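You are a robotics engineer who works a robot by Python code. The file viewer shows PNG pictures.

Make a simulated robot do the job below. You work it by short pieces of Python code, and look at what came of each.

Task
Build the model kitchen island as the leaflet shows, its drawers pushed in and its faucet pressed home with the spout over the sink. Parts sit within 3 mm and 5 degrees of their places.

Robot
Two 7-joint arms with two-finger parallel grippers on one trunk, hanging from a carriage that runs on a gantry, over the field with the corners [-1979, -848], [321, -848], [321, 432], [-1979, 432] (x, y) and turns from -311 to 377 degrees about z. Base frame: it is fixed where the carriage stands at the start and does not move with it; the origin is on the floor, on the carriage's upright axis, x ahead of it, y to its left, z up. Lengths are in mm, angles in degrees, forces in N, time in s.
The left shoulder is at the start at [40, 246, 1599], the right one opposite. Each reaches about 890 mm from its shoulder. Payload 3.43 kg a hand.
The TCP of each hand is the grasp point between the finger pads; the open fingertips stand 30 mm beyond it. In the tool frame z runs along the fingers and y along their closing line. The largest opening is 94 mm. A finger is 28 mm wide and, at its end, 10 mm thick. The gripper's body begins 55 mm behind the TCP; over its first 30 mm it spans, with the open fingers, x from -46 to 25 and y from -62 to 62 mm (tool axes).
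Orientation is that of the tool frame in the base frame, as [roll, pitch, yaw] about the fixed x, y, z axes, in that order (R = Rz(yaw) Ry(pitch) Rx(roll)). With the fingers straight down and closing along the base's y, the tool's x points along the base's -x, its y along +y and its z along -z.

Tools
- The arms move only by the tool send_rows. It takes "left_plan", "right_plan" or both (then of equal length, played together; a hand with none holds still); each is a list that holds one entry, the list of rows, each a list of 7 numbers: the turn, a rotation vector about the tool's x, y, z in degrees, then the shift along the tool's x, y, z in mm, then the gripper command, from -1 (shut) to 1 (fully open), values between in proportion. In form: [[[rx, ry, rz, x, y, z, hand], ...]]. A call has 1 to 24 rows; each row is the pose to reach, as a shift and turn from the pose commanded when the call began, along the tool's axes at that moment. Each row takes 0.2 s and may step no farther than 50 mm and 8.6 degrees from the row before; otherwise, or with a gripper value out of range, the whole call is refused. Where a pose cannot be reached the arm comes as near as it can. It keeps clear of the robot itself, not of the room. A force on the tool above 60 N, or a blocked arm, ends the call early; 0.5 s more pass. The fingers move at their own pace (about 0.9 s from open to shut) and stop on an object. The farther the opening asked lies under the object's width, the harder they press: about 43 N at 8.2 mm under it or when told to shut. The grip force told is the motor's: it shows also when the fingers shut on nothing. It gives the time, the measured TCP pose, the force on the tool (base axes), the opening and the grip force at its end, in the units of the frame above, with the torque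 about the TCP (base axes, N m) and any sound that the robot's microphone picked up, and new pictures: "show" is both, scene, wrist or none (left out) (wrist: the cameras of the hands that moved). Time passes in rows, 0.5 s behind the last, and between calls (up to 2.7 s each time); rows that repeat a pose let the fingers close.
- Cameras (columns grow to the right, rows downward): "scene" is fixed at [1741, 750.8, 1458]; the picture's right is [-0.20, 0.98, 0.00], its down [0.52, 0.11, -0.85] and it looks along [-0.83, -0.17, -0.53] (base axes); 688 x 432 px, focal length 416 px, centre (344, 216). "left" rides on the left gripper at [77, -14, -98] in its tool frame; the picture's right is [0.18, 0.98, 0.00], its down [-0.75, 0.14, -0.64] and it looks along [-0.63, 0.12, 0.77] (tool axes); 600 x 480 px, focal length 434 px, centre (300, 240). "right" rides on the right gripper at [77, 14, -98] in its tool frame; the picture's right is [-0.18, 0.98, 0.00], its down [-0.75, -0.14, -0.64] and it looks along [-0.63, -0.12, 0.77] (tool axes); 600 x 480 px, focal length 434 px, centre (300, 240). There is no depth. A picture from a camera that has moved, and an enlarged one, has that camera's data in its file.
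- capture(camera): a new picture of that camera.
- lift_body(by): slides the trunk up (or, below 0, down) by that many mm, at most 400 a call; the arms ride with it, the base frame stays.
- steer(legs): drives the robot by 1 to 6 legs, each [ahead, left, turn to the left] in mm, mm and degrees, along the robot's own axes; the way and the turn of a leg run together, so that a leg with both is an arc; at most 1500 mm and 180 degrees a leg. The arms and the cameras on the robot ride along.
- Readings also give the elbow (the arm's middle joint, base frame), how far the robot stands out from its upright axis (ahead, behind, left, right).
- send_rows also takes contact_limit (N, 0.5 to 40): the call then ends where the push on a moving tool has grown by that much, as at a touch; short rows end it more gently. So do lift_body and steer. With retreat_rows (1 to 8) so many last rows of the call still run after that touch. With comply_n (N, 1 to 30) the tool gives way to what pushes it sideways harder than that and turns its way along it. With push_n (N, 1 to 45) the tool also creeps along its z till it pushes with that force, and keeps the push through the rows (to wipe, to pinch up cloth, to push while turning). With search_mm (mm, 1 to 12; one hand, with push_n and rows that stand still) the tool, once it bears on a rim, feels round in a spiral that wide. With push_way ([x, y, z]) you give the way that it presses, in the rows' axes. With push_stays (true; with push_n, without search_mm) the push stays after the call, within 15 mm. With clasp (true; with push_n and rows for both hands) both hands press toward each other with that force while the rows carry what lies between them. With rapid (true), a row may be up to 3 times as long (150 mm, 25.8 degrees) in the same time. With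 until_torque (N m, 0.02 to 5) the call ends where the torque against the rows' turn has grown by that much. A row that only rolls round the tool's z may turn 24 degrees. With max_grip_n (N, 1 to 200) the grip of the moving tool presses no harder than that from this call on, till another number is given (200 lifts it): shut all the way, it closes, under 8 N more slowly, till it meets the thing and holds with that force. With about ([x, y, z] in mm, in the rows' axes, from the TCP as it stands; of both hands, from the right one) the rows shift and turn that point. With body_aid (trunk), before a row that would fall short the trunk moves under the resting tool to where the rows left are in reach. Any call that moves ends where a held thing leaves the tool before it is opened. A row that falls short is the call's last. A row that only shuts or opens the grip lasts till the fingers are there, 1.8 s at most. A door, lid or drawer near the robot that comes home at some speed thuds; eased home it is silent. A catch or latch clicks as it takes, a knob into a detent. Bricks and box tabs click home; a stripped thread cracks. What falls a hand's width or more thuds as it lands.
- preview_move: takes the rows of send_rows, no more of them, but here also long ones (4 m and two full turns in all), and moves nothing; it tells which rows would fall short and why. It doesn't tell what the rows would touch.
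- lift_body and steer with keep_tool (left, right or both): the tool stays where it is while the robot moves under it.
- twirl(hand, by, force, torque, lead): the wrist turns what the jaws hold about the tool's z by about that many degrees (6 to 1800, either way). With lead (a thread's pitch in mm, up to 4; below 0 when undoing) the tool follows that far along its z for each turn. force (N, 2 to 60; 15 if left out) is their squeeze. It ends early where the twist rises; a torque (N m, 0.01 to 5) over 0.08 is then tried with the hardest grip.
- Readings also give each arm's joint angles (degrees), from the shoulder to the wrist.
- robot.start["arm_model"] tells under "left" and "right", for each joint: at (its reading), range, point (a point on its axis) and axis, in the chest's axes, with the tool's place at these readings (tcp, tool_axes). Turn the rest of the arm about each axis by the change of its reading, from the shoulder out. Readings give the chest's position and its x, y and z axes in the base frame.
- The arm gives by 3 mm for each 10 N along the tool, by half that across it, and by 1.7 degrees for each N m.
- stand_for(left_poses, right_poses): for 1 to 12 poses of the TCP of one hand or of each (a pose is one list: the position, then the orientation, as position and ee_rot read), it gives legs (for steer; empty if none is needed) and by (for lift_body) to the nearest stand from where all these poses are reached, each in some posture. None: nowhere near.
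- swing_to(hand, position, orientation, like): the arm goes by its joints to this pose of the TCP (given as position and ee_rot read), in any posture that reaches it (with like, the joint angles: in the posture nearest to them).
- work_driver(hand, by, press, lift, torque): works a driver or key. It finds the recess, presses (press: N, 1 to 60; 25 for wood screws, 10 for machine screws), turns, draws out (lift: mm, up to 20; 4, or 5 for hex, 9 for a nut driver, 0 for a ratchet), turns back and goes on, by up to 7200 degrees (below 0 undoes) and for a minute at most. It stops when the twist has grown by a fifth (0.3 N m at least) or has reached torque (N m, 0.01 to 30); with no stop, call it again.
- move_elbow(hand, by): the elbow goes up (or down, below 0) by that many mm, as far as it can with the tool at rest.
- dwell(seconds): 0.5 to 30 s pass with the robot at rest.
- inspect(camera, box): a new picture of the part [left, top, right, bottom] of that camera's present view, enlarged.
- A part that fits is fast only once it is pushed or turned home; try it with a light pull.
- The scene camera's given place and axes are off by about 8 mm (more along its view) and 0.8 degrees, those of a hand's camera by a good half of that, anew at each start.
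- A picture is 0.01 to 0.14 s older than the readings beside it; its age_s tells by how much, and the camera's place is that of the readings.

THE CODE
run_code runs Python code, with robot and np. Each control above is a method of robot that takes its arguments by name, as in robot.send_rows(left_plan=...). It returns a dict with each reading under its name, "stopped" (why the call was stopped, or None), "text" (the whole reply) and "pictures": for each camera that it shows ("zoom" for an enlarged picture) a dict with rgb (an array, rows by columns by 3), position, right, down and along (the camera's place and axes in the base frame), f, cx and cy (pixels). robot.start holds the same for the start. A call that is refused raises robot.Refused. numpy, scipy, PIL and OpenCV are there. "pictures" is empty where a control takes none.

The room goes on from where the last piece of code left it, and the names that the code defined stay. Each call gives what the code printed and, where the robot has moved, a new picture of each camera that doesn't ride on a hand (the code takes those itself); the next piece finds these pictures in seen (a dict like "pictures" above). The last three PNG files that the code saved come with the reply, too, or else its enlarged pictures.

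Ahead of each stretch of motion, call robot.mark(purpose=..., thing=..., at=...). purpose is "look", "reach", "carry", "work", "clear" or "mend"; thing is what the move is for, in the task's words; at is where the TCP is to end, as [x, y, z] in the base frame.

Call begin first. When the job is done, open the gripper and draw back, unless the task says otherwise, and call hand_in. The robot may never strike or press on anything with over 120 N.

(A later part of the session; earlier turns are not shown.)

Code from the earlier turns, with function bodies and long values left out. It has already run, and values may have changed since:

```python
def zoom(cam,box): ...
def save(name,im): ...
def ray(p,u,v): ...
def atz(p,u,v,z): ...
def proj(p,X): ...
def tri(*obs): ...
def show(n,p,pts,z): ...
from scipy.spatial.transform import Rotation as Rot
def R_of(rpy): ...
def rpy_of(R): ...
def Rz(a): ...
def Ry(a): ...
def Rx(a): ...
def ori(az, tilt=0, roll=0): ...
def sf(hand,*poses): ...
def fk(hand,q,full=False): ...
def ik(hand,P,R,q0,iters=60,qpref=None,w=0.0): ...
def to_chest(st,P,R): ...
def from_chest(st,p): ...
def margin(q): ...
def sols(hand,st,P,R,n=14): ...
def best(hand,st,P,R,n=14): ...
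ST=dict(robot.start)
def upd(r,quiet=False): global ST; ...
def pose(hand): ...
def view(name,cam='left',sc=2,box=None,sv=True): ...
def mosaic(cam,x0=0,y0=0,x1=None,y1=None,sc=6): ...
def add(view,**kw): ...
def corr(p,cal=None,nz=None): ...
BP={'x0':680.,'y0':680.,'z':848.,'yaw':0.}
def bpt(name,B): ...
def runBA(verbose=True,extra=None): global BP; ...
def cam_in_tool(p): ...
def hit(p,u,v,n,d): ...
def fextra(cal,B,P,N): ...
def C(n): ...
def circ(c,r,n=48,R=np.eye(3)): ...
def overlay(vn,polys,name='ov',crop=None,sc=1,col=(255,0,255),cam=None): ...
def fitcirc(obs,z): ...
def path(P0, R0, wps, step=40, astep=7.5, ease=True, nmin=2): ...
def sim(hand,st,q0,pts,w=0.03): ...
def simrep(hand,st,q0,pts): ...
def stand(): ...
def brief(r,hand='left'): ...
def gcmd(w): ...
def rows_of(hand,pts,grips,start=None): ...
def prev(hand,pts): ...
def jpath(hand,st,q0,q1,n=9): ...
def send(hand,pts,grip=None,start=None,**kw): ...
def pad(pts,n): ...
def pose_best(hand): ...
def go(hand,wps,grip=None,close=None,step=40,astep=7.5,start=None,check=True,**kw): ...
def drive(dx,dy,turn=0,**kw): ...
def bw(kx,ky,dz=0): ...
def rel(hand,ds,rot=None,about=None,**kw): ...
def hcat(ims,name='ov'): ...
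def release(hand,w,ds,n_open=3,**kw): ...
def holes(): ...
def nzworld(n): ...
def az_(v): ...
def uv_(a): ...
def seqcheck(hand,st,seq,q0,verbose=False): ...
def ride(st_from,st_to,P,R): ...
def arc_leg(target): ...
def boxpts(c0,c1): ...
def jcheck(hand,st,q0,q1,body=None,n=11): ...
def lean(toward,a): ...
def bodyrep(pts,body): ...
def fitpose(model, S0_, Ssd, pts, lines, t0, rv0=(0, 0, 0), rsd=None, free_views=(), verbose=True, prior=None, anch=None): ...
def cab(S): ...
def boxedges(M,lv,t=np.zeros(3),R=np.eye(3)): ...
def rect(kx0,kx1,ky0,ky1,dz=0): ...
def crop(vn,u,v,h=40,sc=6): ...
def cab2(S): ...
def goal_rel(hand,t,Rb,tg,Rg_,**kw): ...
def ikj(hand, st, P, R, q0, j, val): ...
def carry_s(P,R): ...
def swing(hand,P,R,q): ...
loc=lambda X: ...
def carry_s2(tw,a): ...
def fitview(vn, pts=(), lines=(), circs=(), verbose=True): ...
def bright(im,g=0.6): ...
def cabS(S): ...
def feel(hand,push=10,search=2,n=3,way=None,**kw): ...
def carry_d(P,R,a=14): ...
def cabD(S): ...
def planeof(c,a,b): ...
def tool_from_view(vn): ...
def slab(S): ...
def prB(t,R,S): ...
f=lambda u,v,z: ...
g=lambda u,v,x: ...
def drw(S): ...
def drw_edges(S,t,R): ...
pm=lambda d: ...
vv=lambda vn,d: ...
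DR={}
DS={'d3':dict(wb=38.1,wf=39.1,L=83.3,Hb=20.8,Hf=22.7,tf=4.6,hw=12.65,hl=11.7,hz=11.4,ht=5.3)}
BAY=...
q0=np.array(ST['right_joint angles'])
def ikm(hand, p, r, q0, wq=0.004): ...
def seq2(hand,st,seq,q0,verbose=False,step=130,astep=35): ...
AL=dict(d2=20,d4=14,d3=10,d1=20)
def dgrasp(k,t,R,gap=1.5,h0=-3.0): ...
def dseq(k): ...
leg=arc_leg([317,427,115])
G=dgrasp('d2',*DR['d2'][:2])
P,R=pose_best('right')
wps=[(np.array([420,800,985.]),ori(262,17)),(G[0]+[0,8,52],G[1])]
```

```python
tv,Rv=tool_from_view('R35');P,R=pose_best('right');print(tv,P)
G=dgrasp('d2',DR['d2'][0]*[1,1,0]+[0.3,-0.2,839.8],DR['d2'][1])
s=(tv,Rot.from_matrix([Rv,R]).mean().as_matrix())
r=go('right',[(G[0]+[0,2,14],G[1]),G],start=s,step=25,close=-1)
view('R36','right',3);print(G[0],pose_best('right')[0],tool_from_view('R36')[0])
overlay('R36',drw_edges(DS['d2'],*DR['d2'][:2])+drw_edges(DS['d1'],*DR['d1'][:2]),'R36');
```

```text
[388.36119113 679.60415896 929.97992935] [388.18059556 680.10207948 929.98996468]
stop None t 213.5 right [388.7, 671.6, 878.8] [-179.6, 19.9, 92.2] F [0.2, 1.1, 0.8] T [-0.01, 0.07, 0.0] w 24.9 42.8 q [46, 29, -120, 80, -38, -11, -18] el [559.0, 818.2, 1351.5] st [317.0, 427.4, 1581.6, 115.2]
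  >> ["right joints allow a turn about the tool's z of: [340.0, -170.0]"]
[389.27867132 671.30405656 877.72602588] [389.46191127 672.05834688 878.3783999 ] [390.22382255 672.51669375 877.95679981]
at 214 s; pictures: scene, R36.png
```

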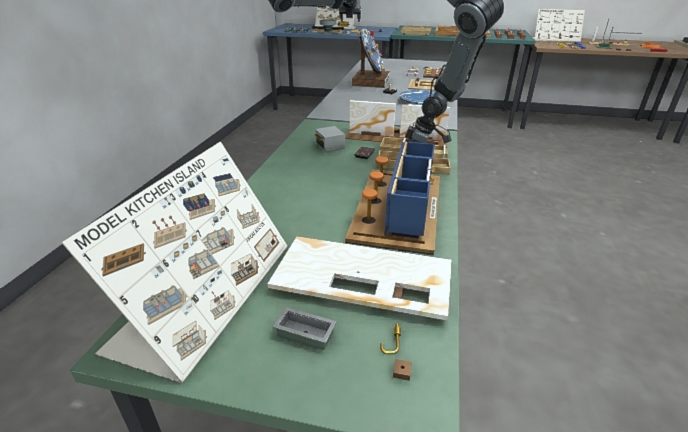

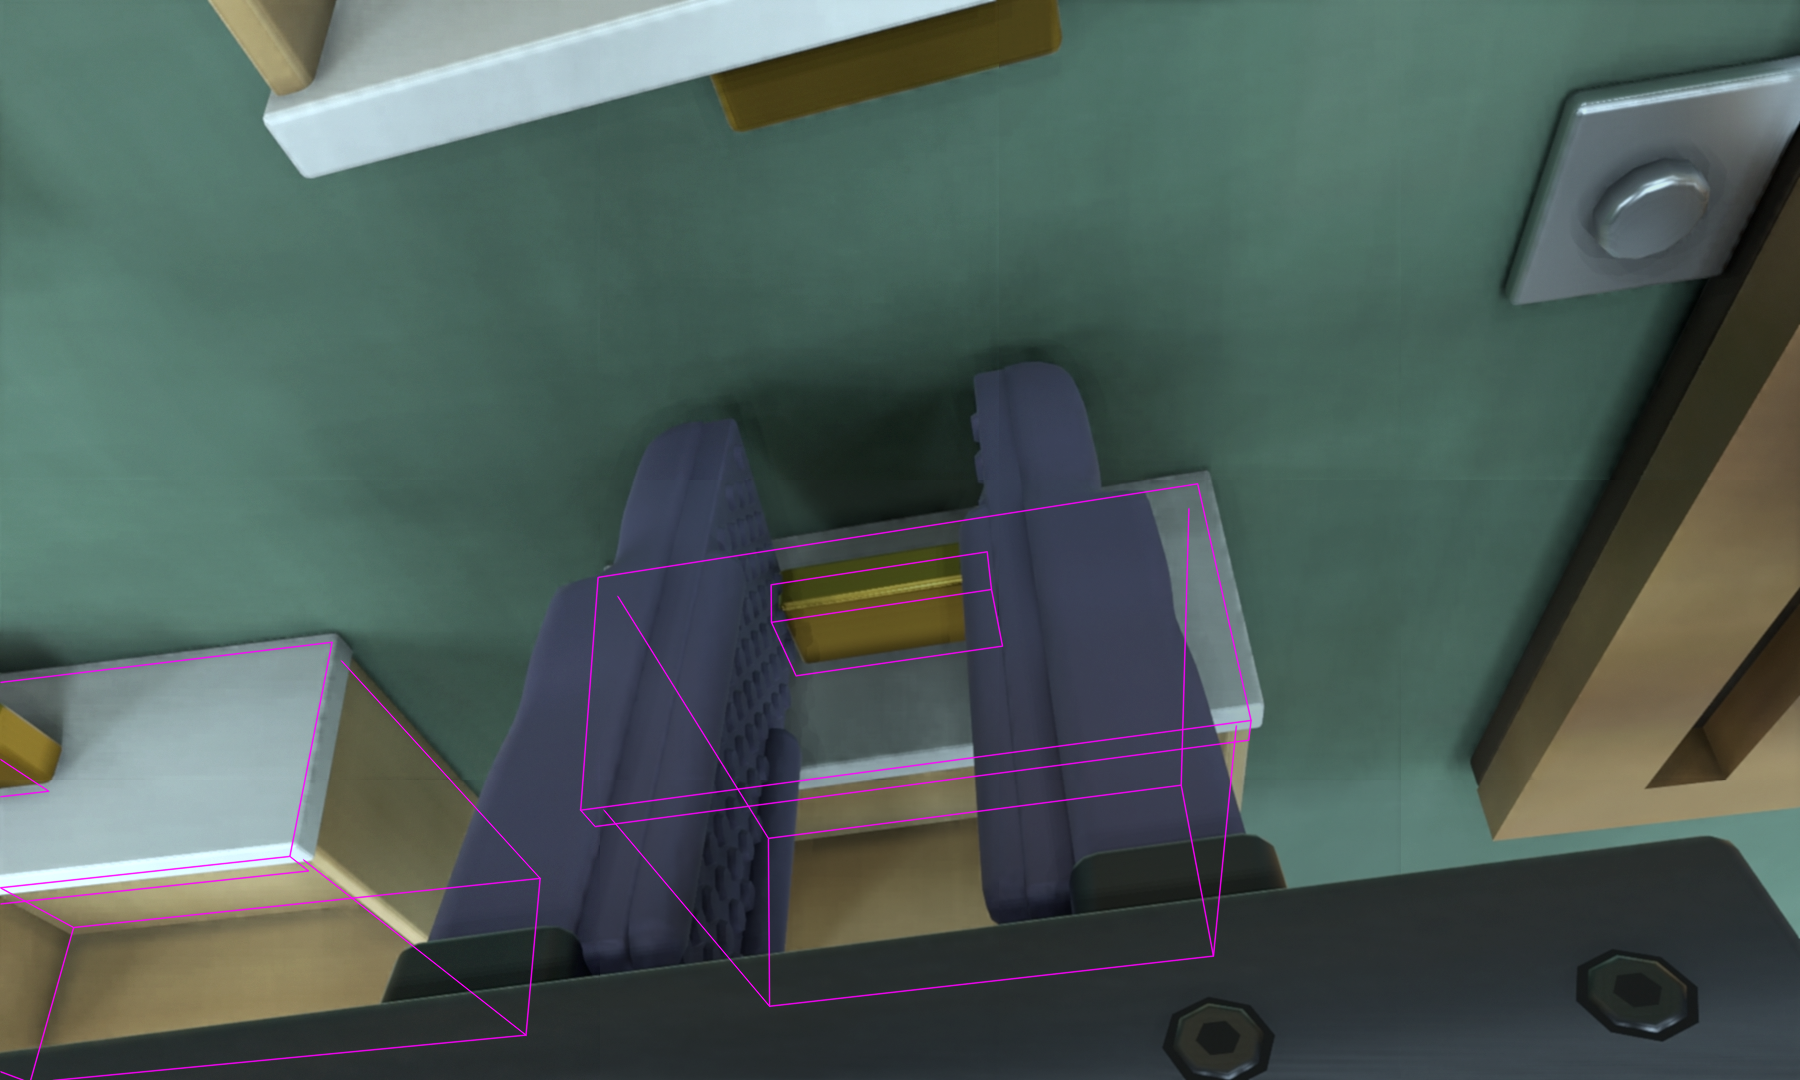

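```python
def inhand(vn,model,S,pts,lines,t0,yaw0,z0=839.8):
    t,Rb,_=fitpose(model,S,{},[(vn,)+p for p in pts],[(vn,)+l for l in lines],np.array(t0,float),(0,0,yaw0),rsd=(.25,.25,1.0),prior=lambda t,R,S:[(t[2]-z0)/.8])
    tv,Rv=tool_from_view(vn);return Rv.T@(t-tv),Rv.T@Rb
IH=inhand('R36',drw,DS['d2'],[('FBp',1209,471),('FTp',1264,706),('BTp',1262,724),('FBm',607,567),('GTm',806,663)],
  [('FTp','FTm',799,772),('FTp','FTm',972,745),('BTp','BTm',799,789),('BTp','BTm',973,763),('FBp','FBm',776,539),('FBp','FBm',970,509),('STp','RTp',1243,800)],DR['d2'][0],1.8)
print(IH[0].round(2),Rot.from_matrix(ori(270,20)@IH[1]).as_rotvec(degrees=True).round(2))
def tool_for(IH,t,Rb=np.eye(3)):
    Rt=Rb@IH[1].T;return np.array(t,float)-Rt@IH[0],Rt
def part_of(IH,P,R): return P+R@IH[0],R@IH[1]
F=tool_for(IH,BAY['d2']+[0,90,1.8]);print(F[0],rpy_of(F[1]))
P,R=pose_best('right')
wps=[(P+[0,2,25],R),(P+[0,45,58],R),(np.array([430,840,940.]),F[1]),(np.array([560,885,930.]),F[1]),(F[0]+[-45,12,2],F[1]),F]
pts=path(P,R,wps);bodyrep(pts,(boxpts([-39,-83.3,0],[39,0,34.3])@IH[1].T+IH[0]))
```

```text
rms 1.1 []
t [391.25 647.58 839.4 ] +- [0.08 0.27 0.18] rv [-0.15  0.01  2.24] +- [0.23 0.16 0.29] {} {}
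[-10.37   0.27  44.74] [-0.29 -0.29  0.04]
[821.53887037 865.15452449 916.22556527] [-179.6944272    19.70784282   90.0629112 ]
    [389. 673. 898.] [351. 564. 860.] [433. 650. 894.]
    [391. 734. 937.] [353. 625. 899.] [433. 711. 933.]
    [412. 811. 940.] [373. 702. 901.] [452. 786. 935.]
    [468. 864. 938.] [429. 755. 899.] [507. 839. 933.]
    [544. 884. 931.] [505. 776. 893.] [583. 859. 927.]
    [623. 884. 926.] [584. 776. 888.] [662. 860. 922.]
    [702. 882. 922.] [663. 774. 883.] [741. 857. 918.]
    [782. 877. 918.] [743. 768. 879.] [821. 852. 914.]
    [822. 865. 916.] [783. 757. 878.] [861. 840. 912.]
at 214 s; pictures: none, as the robot has not moved
```

```python
robot.mark(purpose='carry',thing='drawer',at=[821.6,775,914.5])
r=go('right',wps)
view('R37','right',3);view('S20','scene',6,[405,165,485,245],sv=False)
P,R=pose_best('right');t,Rb=part_of(IH,P,R);print(t,Rot.from_matrix(Rb).as_rotvec(degrees=True))
overlay('S20',drw_edges(DS['d2'],t,Rb),'S20',sc=3);
```

```text
stop None t 217.4 right [823.2, 864.1, 916.0] [-179.9, 19.8, 89.8] F [-0.4, -0.1, -0.7] T [0.03, -0.04, 0.02] w 24.9 42.7 q [40, 54, -126, 38, -29, 37, -58] el [705.5, 795.3, 1400.7] st [316.9, 427.4, 1581.7, 115.2]
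  >> ["right joints allow a turn about the tool's z of: [260.0, -130.0]"]
[823.72371948 839.20509315 877.98956628] [-0.02403094 -0.2736733  -0.15449004]
at 217 s; pictures: scene, R37.png, S20.png
```

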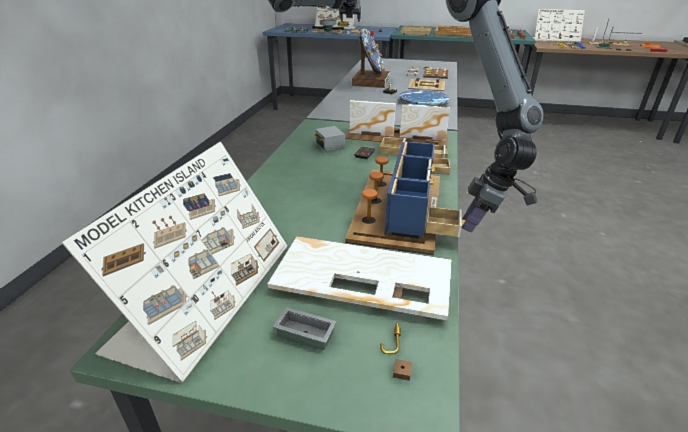

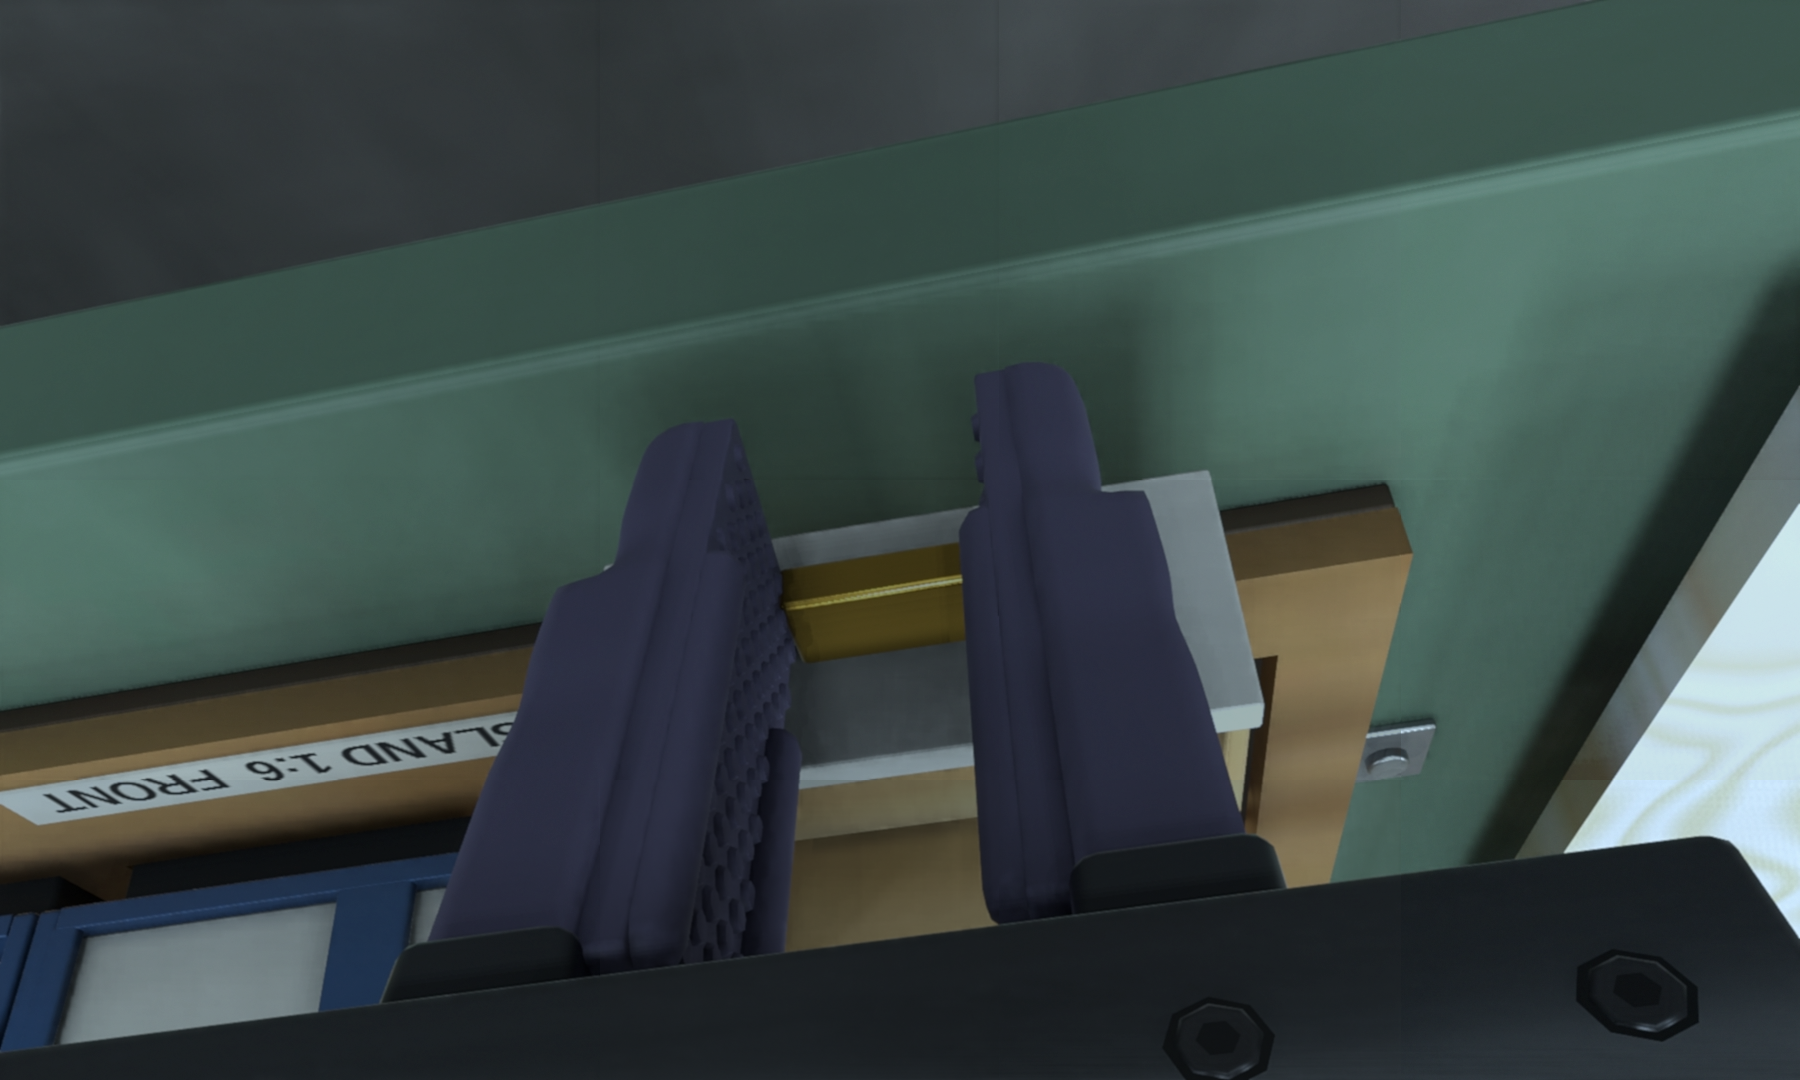

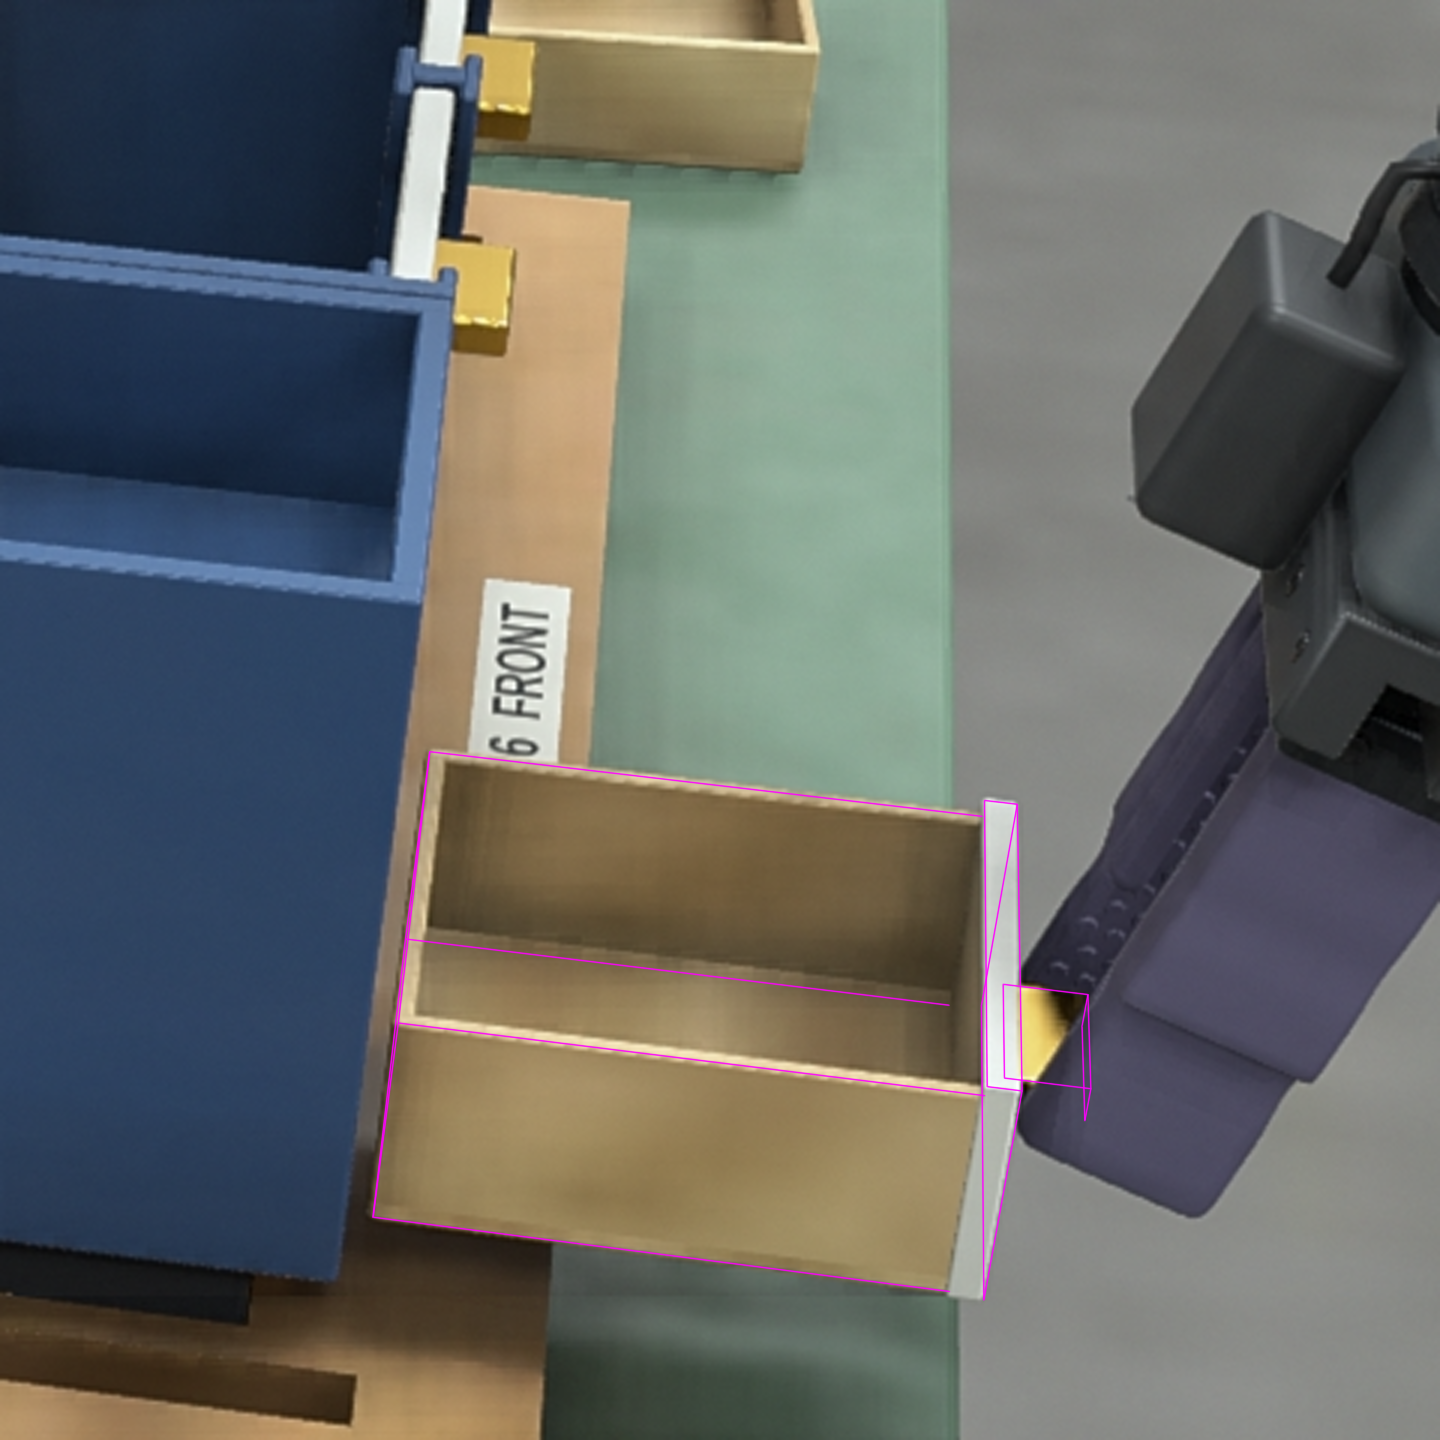

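```python
c=C('R37');cs=C('S20')
print('board corner',atz(c,1412,551,BP['z']).round(1),bw('B1','bf').round(1),'slot',atz(c,1277,655,BP['z']).round(1),bw('EL1','ef').round(1))
for n,uv in dict(wallL=(37,913),lipL=(80,938),post0=(336,902),post1=(412,884)).items(): print(n,hit(c,*uv,[0,1,0],751.3).round(1))
fitview('R37',[(bw('B1','bf'),1412,551),(bw('EL1','ef'),1277,655)],[(bw('B0','bf'),bw('B1','bf'),1240,580),(bw('B0','bf'),bw('B1','bf'),0,777),(bw('B0','bf'),bw('B1','bf'),520,696),(bw('B1','bb'),bw('B1','bf'),1332,880)])
c=C('R37')
for n,uv in dict(wallL=(37,913),lipL=(80,938),post0=(336,902),post1=(412,884)).items(): print(n,hit(c,*uv,[0,1,0],751.3).round(1))
tv,Rv=tool_from_view('R37');t,Rb=part_of(IH,tv,Rv);print('drawer',t.round(2),Rot.from_matrix(Rb).as_rotvec(degrees=True).round(2),'rear',(t+Rb@[0,-83.3,0]).round(2))
for w in(15,25,35): X=hit(cs,1137/3,505/3,[1,0,0],tv[0]+w);print(w,(Rv.T@(X-tv)).round(1))
print('cab corner',hit(cs,419/3,603/3,[0,0,1],980.1).round(1),hit(cs,337/3,1280/3,[1,0,0],865.7).round(1))
overlay('S20',drw_edges(DS['d2'],t,Rb),'S20',sc=2);
```

```text
board corner [902. 782. 856.] [901.  781.7 856. ] slot [881.5 755.5 856. ] [880.5 756.2 856. ]
wallL [626.2 751.3 870.6]
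lipL [638.1 751.3 877.7]
post0 [694.2 751.3 877.6]
post1 [710.1 751.3 876. ]
R37 noise [-0.72 -0.02  0.37  0.01 -0.05  0.03] res [ 0.1  1.9  0.2 -1.1 -0.2 -0.3  1.2  1.3]
wallL [625.2 751.3 870.3]
lipL [637.1 751.3 877.3]
post0 [693.2 751.3 877.3]
post1 [709.1 751.3 875.7]
drawer [823.25 839.1  878.27] [ 0.06 -0.36 -0.18] rear [823.   755.8  878.18]
15 [-44.6  15.2 -61.8]
25 [-47.3  25.2 -66.3]
35 [-50.   35.2 -70.9]
cab corner [868.5 751.4 980.1] [865.7 752.  869.7]
at 217 s; pictures: S20.png
```

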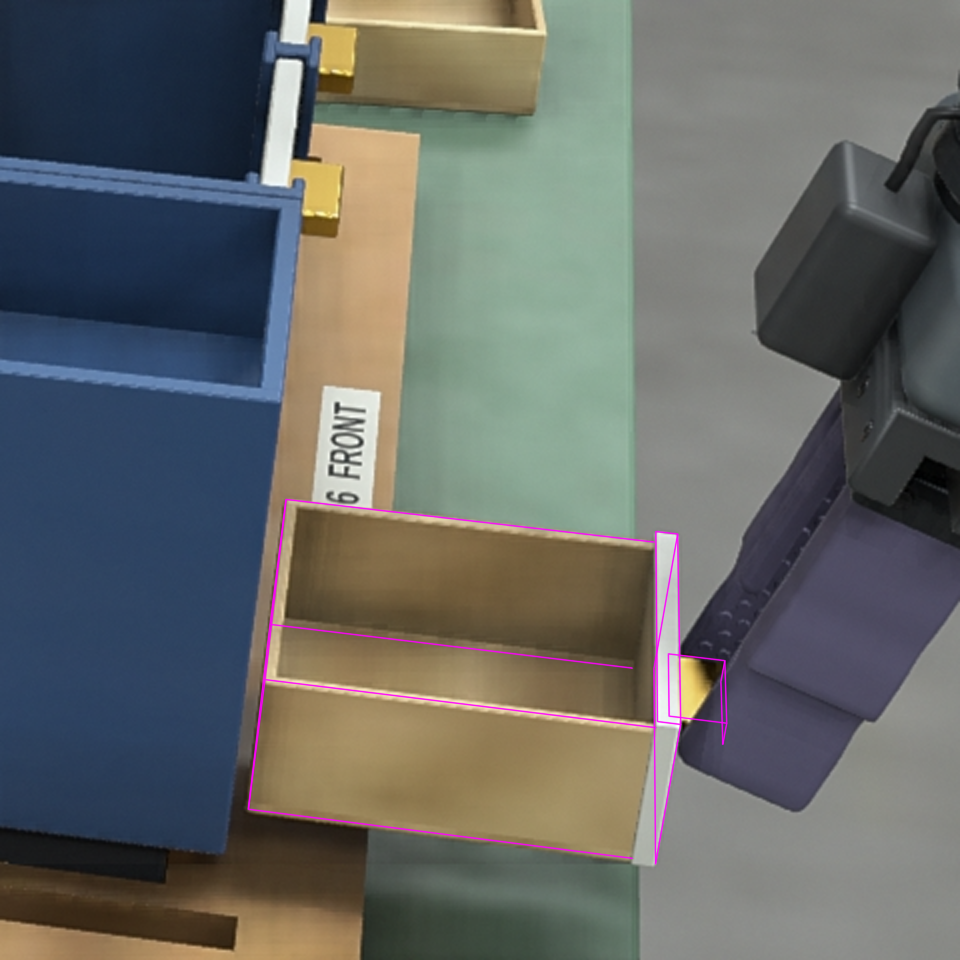

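```python
r=rel('right',[[-1.4,-2.5,-0.4],[-1.5,-20,-0.6],[-1.5,-76,-1.0]],rot=[0,0.25,0.15],about=t,step=10,contact_limit=4)
view('R38','right',3)
tv,Rv=tool_from_view('R38');t,Rb=part_of(IH,tv,Rv);print('drawer',t.round(2),Rot.from_matrix(Rb).as_rotvec(degrees=True).round(2))
view('S21','scene',6,[405,165,485,245],sv=False);overlay('S21',[],'S21',sc=2);
```

```text
stop None t 220.8 right [821.0, 787.1, 916.6] [-179.6, 19.8, 90.0] F [0.4, 0.0, -0.4] T [0.02, -0.03, 0.0] w 24.9 42.3 q [38, 65, -122, 58, -25, 23, -58] el [751.6, 773.6, 1434.5] st [317.0, 427.4, 1581.7, 115.2]
  >> ["right joints allow a turn about the tool's z of: [360.0, -120.0]"]
drawer [821.85 762.69 878.99] [ 0.03  0.06 -0.04]
at 221 s; pictures: scene, R38.png, S21.png
```

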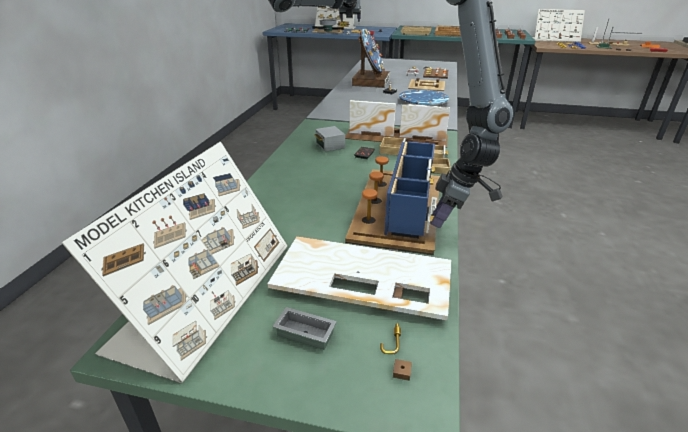

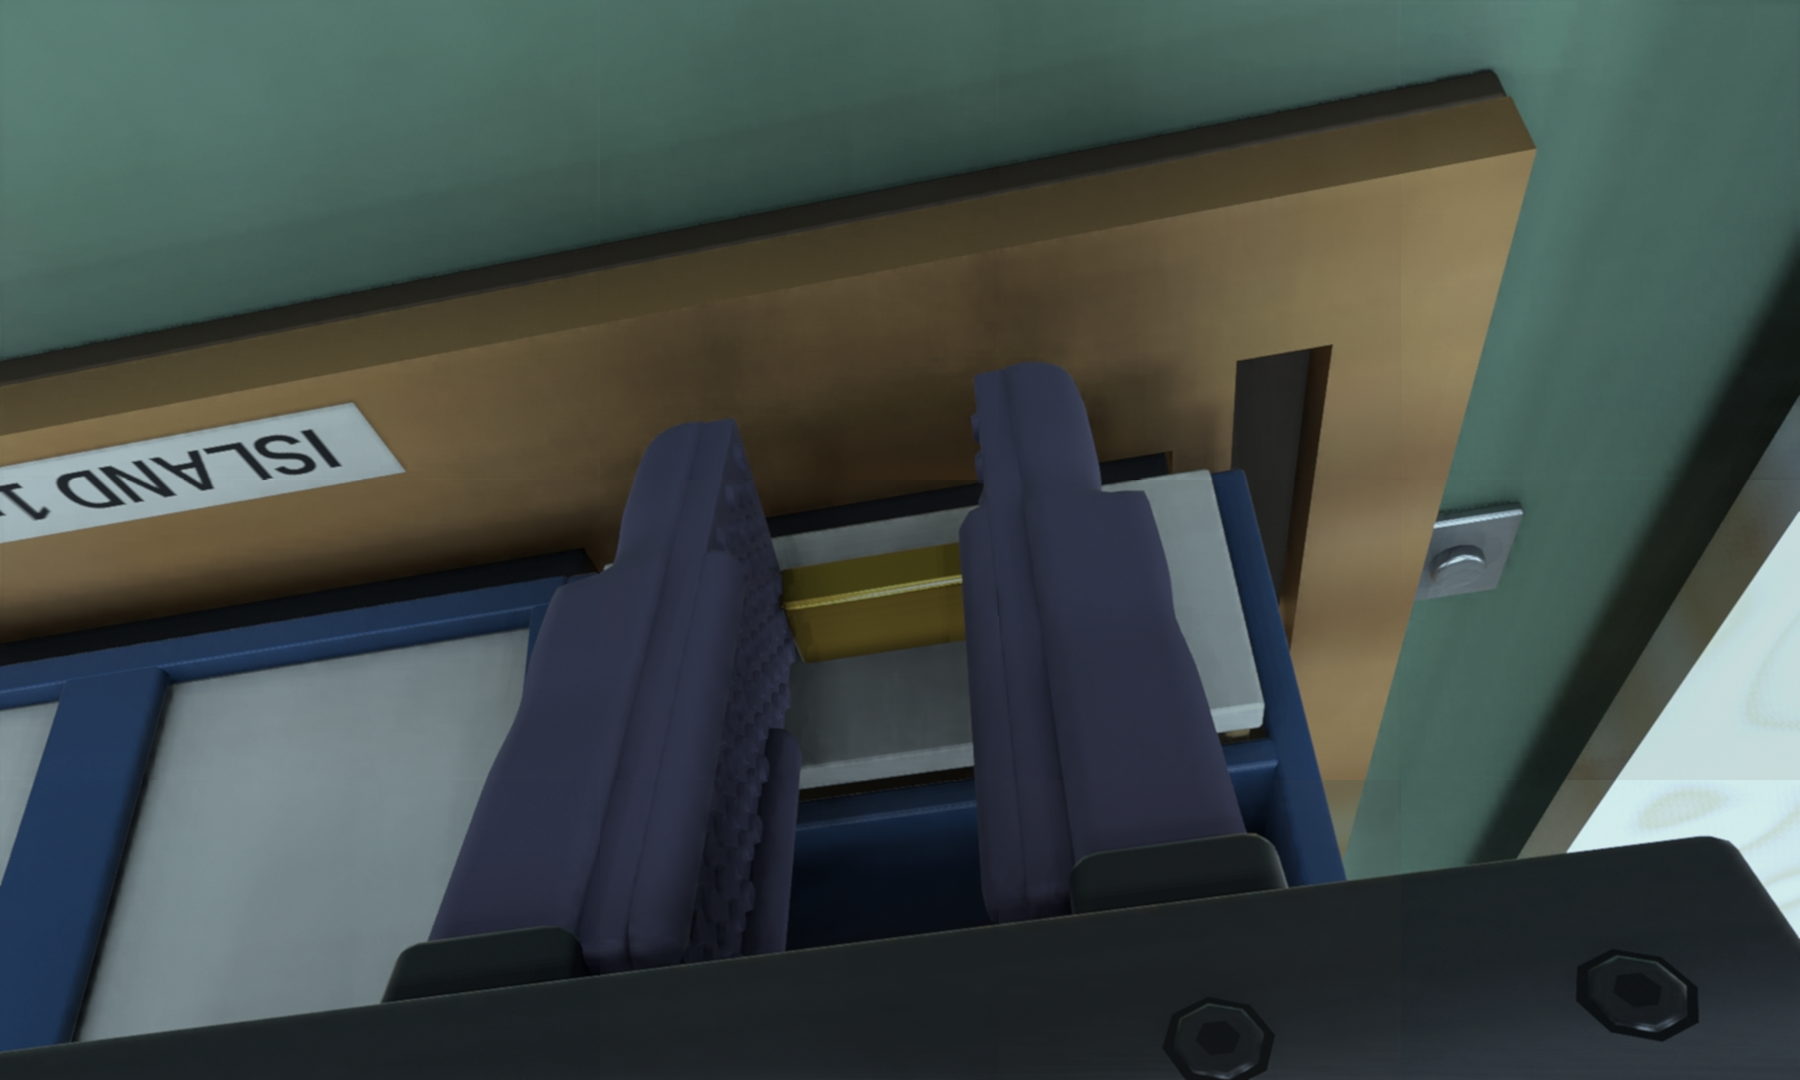

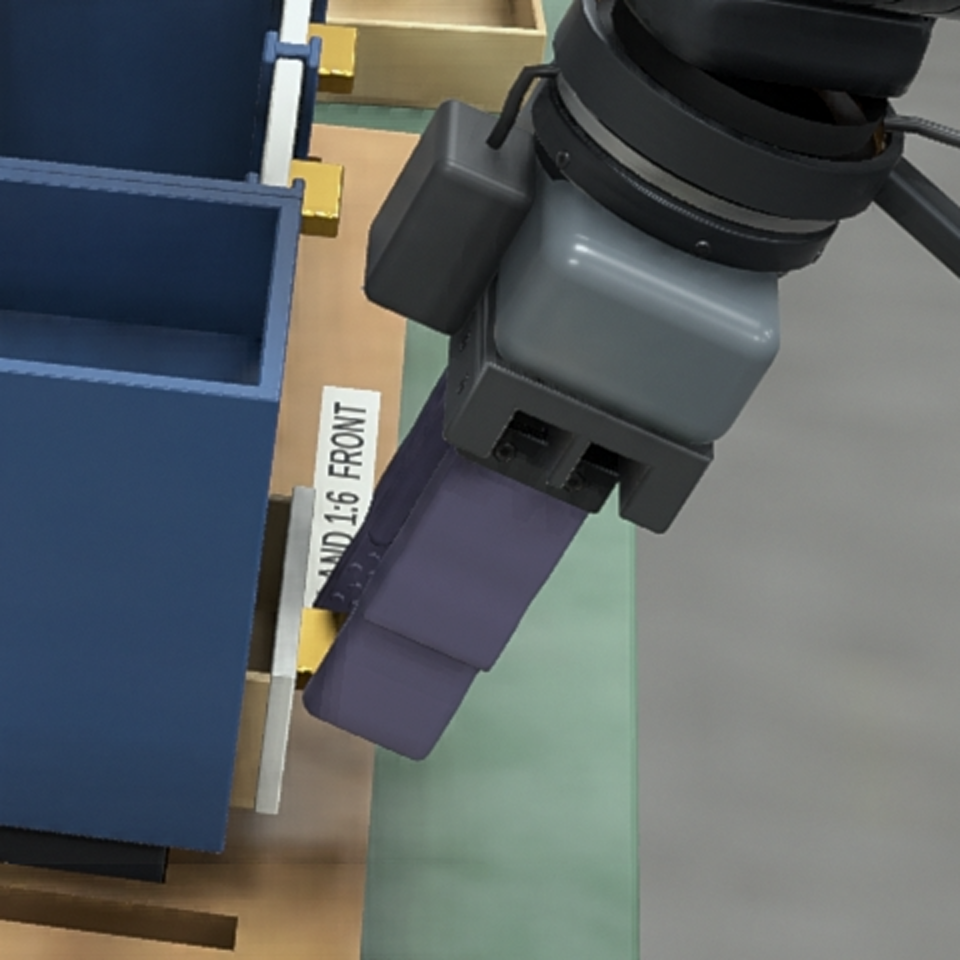

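```python
fitview('R38',[(bw('B1','bf'),1537,148),(bw('EL1','ef'),1333,344),(bw('EL0','ef'),1237,360)],[(bw('B0','bf'),bw('B1','bf'),0,435),(bw('B1','bb'),bw('B1','bf'),1347,875)])
c=C('R38')
for n,uv in dict(outB=(1244,468),outB2=(1346,880),shelf_in_bot=(1270,736),shelf_in_top=(1277,760),shelf_bot=(800,803),shelf_top=(797,828),sinkwall=(568,577)).items(): print(n,hit(c,*uv,[0,1,0],751.5).round(1))
tv,Rv=tool_from_view('R38');t,Rb=part_of(IH,tv,Rv);print('drawer',t.round(2),Rot.from_matrix(Rb).as_rotvec(degrees=True).round(2))
cs=C('S21');print('scene plate',[hit(cs,u/2,v/2,[1,0,0],t[0]+39.1).round(1) for u,v in((256,812),(279,814),(271,672),(295,674))],'cab',hit(cs,224/2,853/2,[1,0,0],865.7).round(1))
```

```text
R38 noise [-0.39  0.21  1.5   0.01 -0.07 -0.04] res [-0.2  0.5 -0.5 -0.8  1.7 -0.6 -1.9  5. ]
outB [866.2 751.5 870.8]
outB2 [866.1 751.5 930.2]
shelf_in_bot [861.7 751.5 911.2]
shelf_in_top [861.8 751.5 914.5]
shelf_bot [804.9 751.5 911.7]
shelf_top [804.5 751.5 915.1]
sinkwall [771.7 751.5 870.8]
drawer [821.05 761.44 878.34] [ 0.06  0.12 -0.08]
scene plate [array([860.2, 757.3, 877.4]), array([860.2, 762.1, 877.6]), array([860.2, 756.7, 912.2]), array([860.2, 761.5, 912.4])] cab [865.7 751.8 869.7]
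at 221 s; pictures: none, as the robot has not moved
```

```python
robot.mark(purpose='work',thing='drawer',at=[821.7,775.5,914.5])
r=rel('right',[[0.7,-2,-2.0],[0.7,-11.8,-2.1]],step=4,contact_limit=3)
view('R39','right',3)
tv,Rv=tool_from_view('R39');t,Rb=part_of(IH,tv,Rv);print('drawer',t.round(2),Rot.from_matrix(Rb).as_rotvec(degrees=True).round(2))
view('S22','scene',6,[405,165,485,245],sv=False);overlay('S22',[],'S22',sc=2);
```

```text
stop stopped in row 5 (right hand): the force on the tool changed by as much as was asked; the commanded pose now lies on the row's line, as far along as the tool got t 222.6 right [822.3, 776.4, 914.3] [-179.5, 19.8, 90.0] F [-0.7, 0.5, -0.5] T [0.01, -0.03, 0.01] w 24.9 42.5 q [36, 65, -122, 59, -24, 22, -58] el [753.9, 772.2, 1435.0] st [317.0, 427.4, 1581.7, 115.2]
  >> ["right joints allow a turn about the tool's z of: [360.0, -120.0]", "stopped in row 5 (right hand): the force on the tool changed by as much as was asked; the commanded pose now lies on the row's line, as far along as the tool got"]
drawer [822.63 752.17 874.06] [-0.04  0.06 -0.14]
at 223 s; pictures: scene, R39.png, S22.png
```

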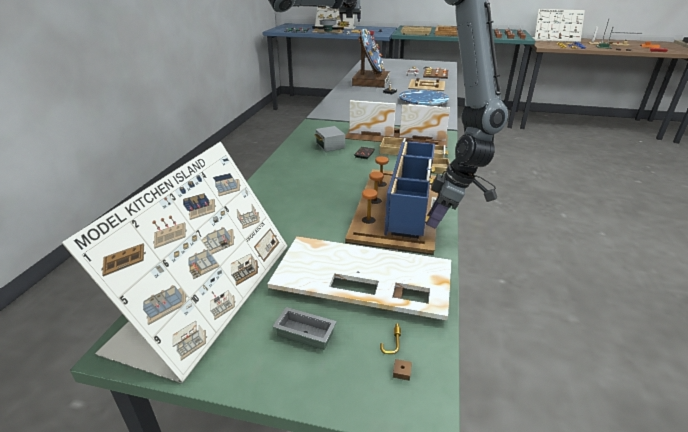

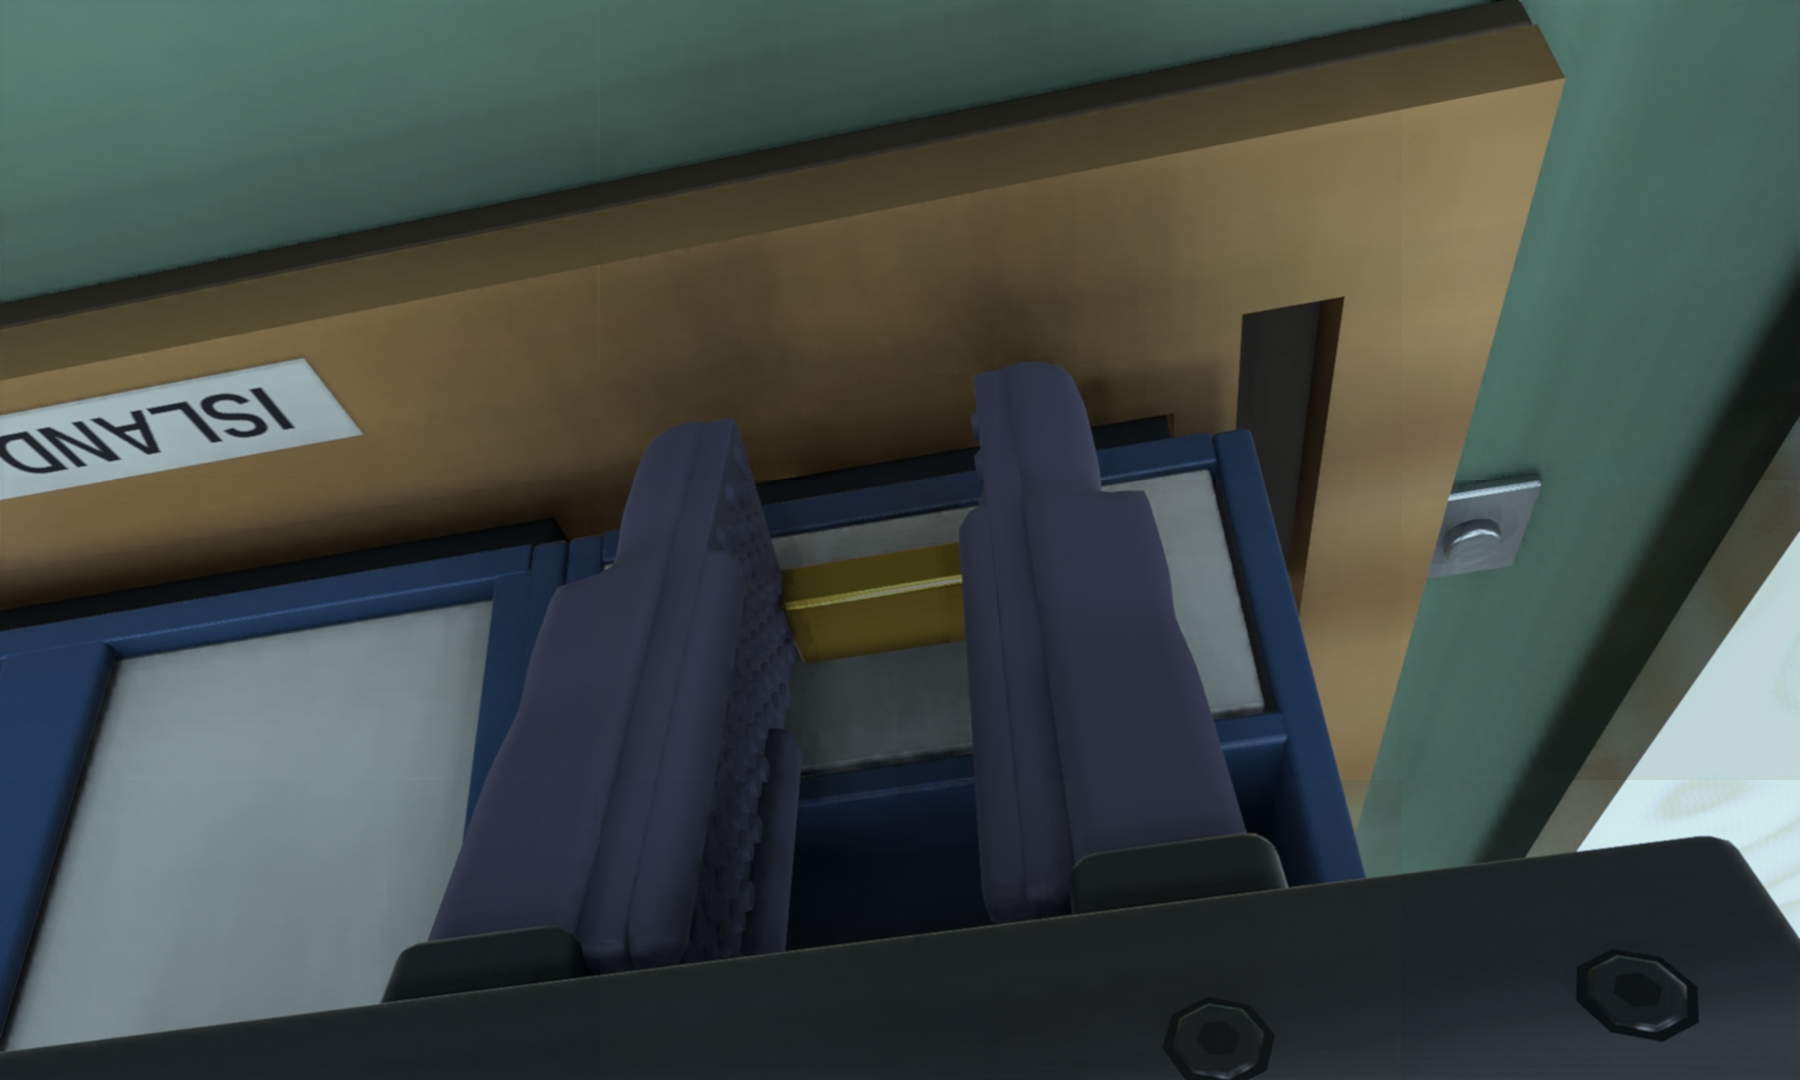

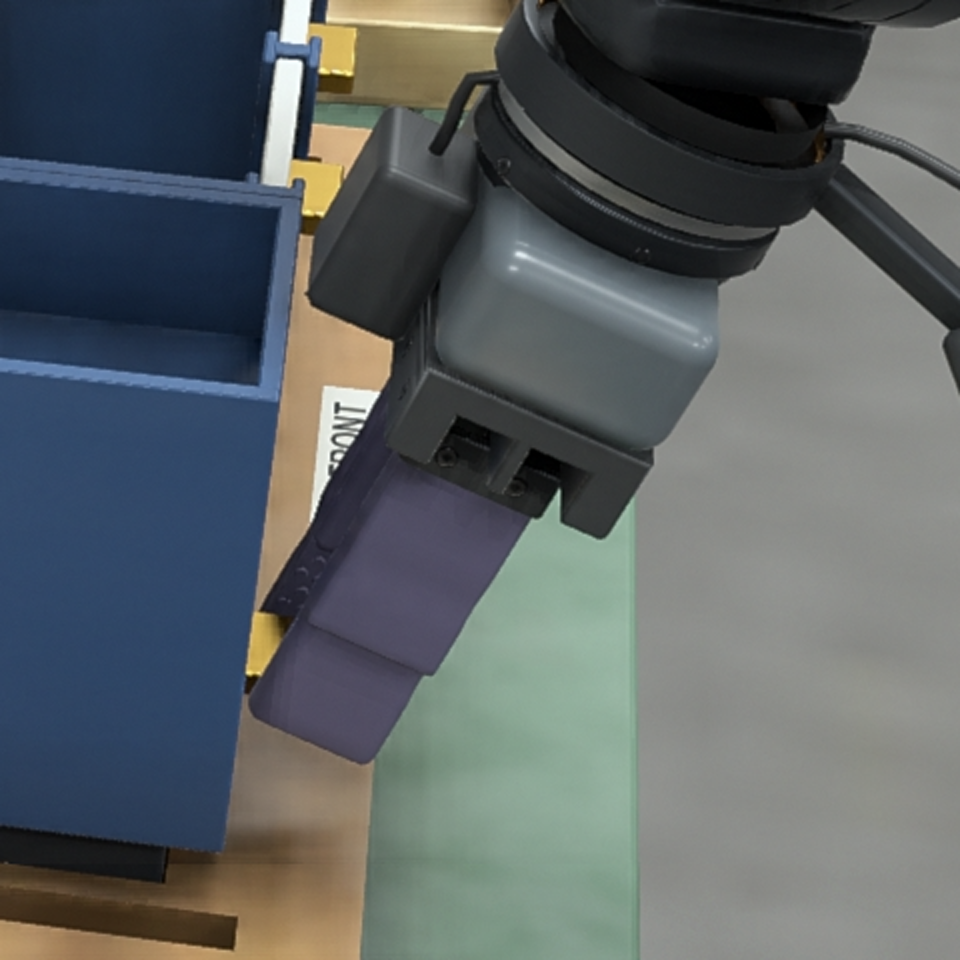

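```python
P,R=pose_best('right')
G=dgrasp('d4',*DR['d4'][:2]);Hh=G[0]+DR['d4'][1]@np.array([0,8,52.])
W=[(P+[0,22,12],R),(np.array([770,825,965.]),ori(255,17)),(np.array([610,830,990.]),ori(190,10)),(np.array([455,785,985.]),ori(128,10)),(Hh,G[1])]
pts=path(P,R,W);simrep('right',stand(),ST['right_joint angles'],pts);prev('right',pts[:24])
print(seq2('right',stand(),[(P,R)]+W+[G],ST['right_joint angles'],True))
print(len(pts))
```

```text
n 26 maxerr 0.2 minmargin 25 minelbow 1334 [ 22  44 -96 102  -9 -62 122] [ 675.  745. 1334.]
  preview: every row is in reach
    [822. 799. 925.] [  34   66 -112   57  -32   22  -64] 35 0.0 [ 756.  770. 1438.]
    [770. 825. 965.] [  39   74 -106   71  -36   16  -49] 41 0.0 [ 779.  768. 1479.]
    [610. 830. 990.] [ 34  77 -95  99 -26  -9  26] 45 0.0 [ 791.  758. 1491.]
    [455. 785. 985.] [ 21  61 -79 109 -29 -43  94] 35 0.0 [ 744.  756. 1404.]
    [400. 697. 929.] [ 12  44 -85 102  -3 -62 109] 42 0.0 [ 694.  710. 1324.]
    [400. 705. 877.] [ 12  39 -87  89  -2 -55 108] 55 0.0 [ 668.  704. 1305.]
(0.0, 34, 1305, [12, 39, -87, 89, -2, -55, 108])
26
at 223 s; pictures: scene
```

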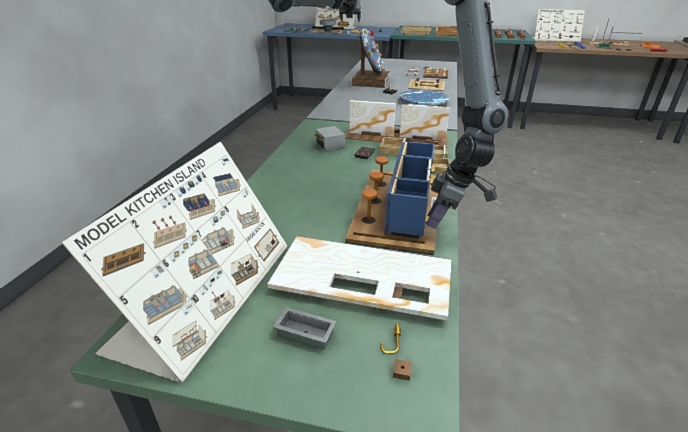

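```python
robot.mark(purpose='clear',thing='drawer',at=[815,805,935])
r=release('right',44,[[0,14,7],([-10,30,25],ori(266,19))])
robot.mark(purpose='reach',thing='drawer',at=G[0].round(1).tolist())
r=go('right',W[1:],astep=7.65)
view('R40','right',3)
overlay('R40',drw_edges(DS['d4'],*DR['d4'][:2])+drw_edges(DS['d3'],*DR['d3'][:2]),'R40');
```

```text
stop None t 224.2 right [812.2, 807.1, 938.4] [-180.0, 19.0, 86.1] F [0.5, 0.0, 0.3] T [-0.03, -0.01, -0.02] w 43.7 0.0 q [42, 68, -120, 62, -30, 22, -57] el [761.7, 779.3, 1456.8] st [317.1, 427.4, 1581.7, 115.2]
  >> ["right joints allow a turn about the tool's z of: [360.0, -120.0]"]
stop None t 229.4 right [400.9, 695.7, 930.7] [179.9, 14.0, -85.2] F [-0.5, -0.3, 0.7] T [-0.01, 0.02, -0.05] w 43.7 0.0 q [22, 44, -96, 102, -9, -62, 122] el [678.6, 744.3, 1333.1] st [315.8, 427.6, 1580.2, 115.2]
  >> ["right joints allow a turn about the tool's z of: [170.0, -350.0]"]
at 229 s; pictures: scene, R40.png
```

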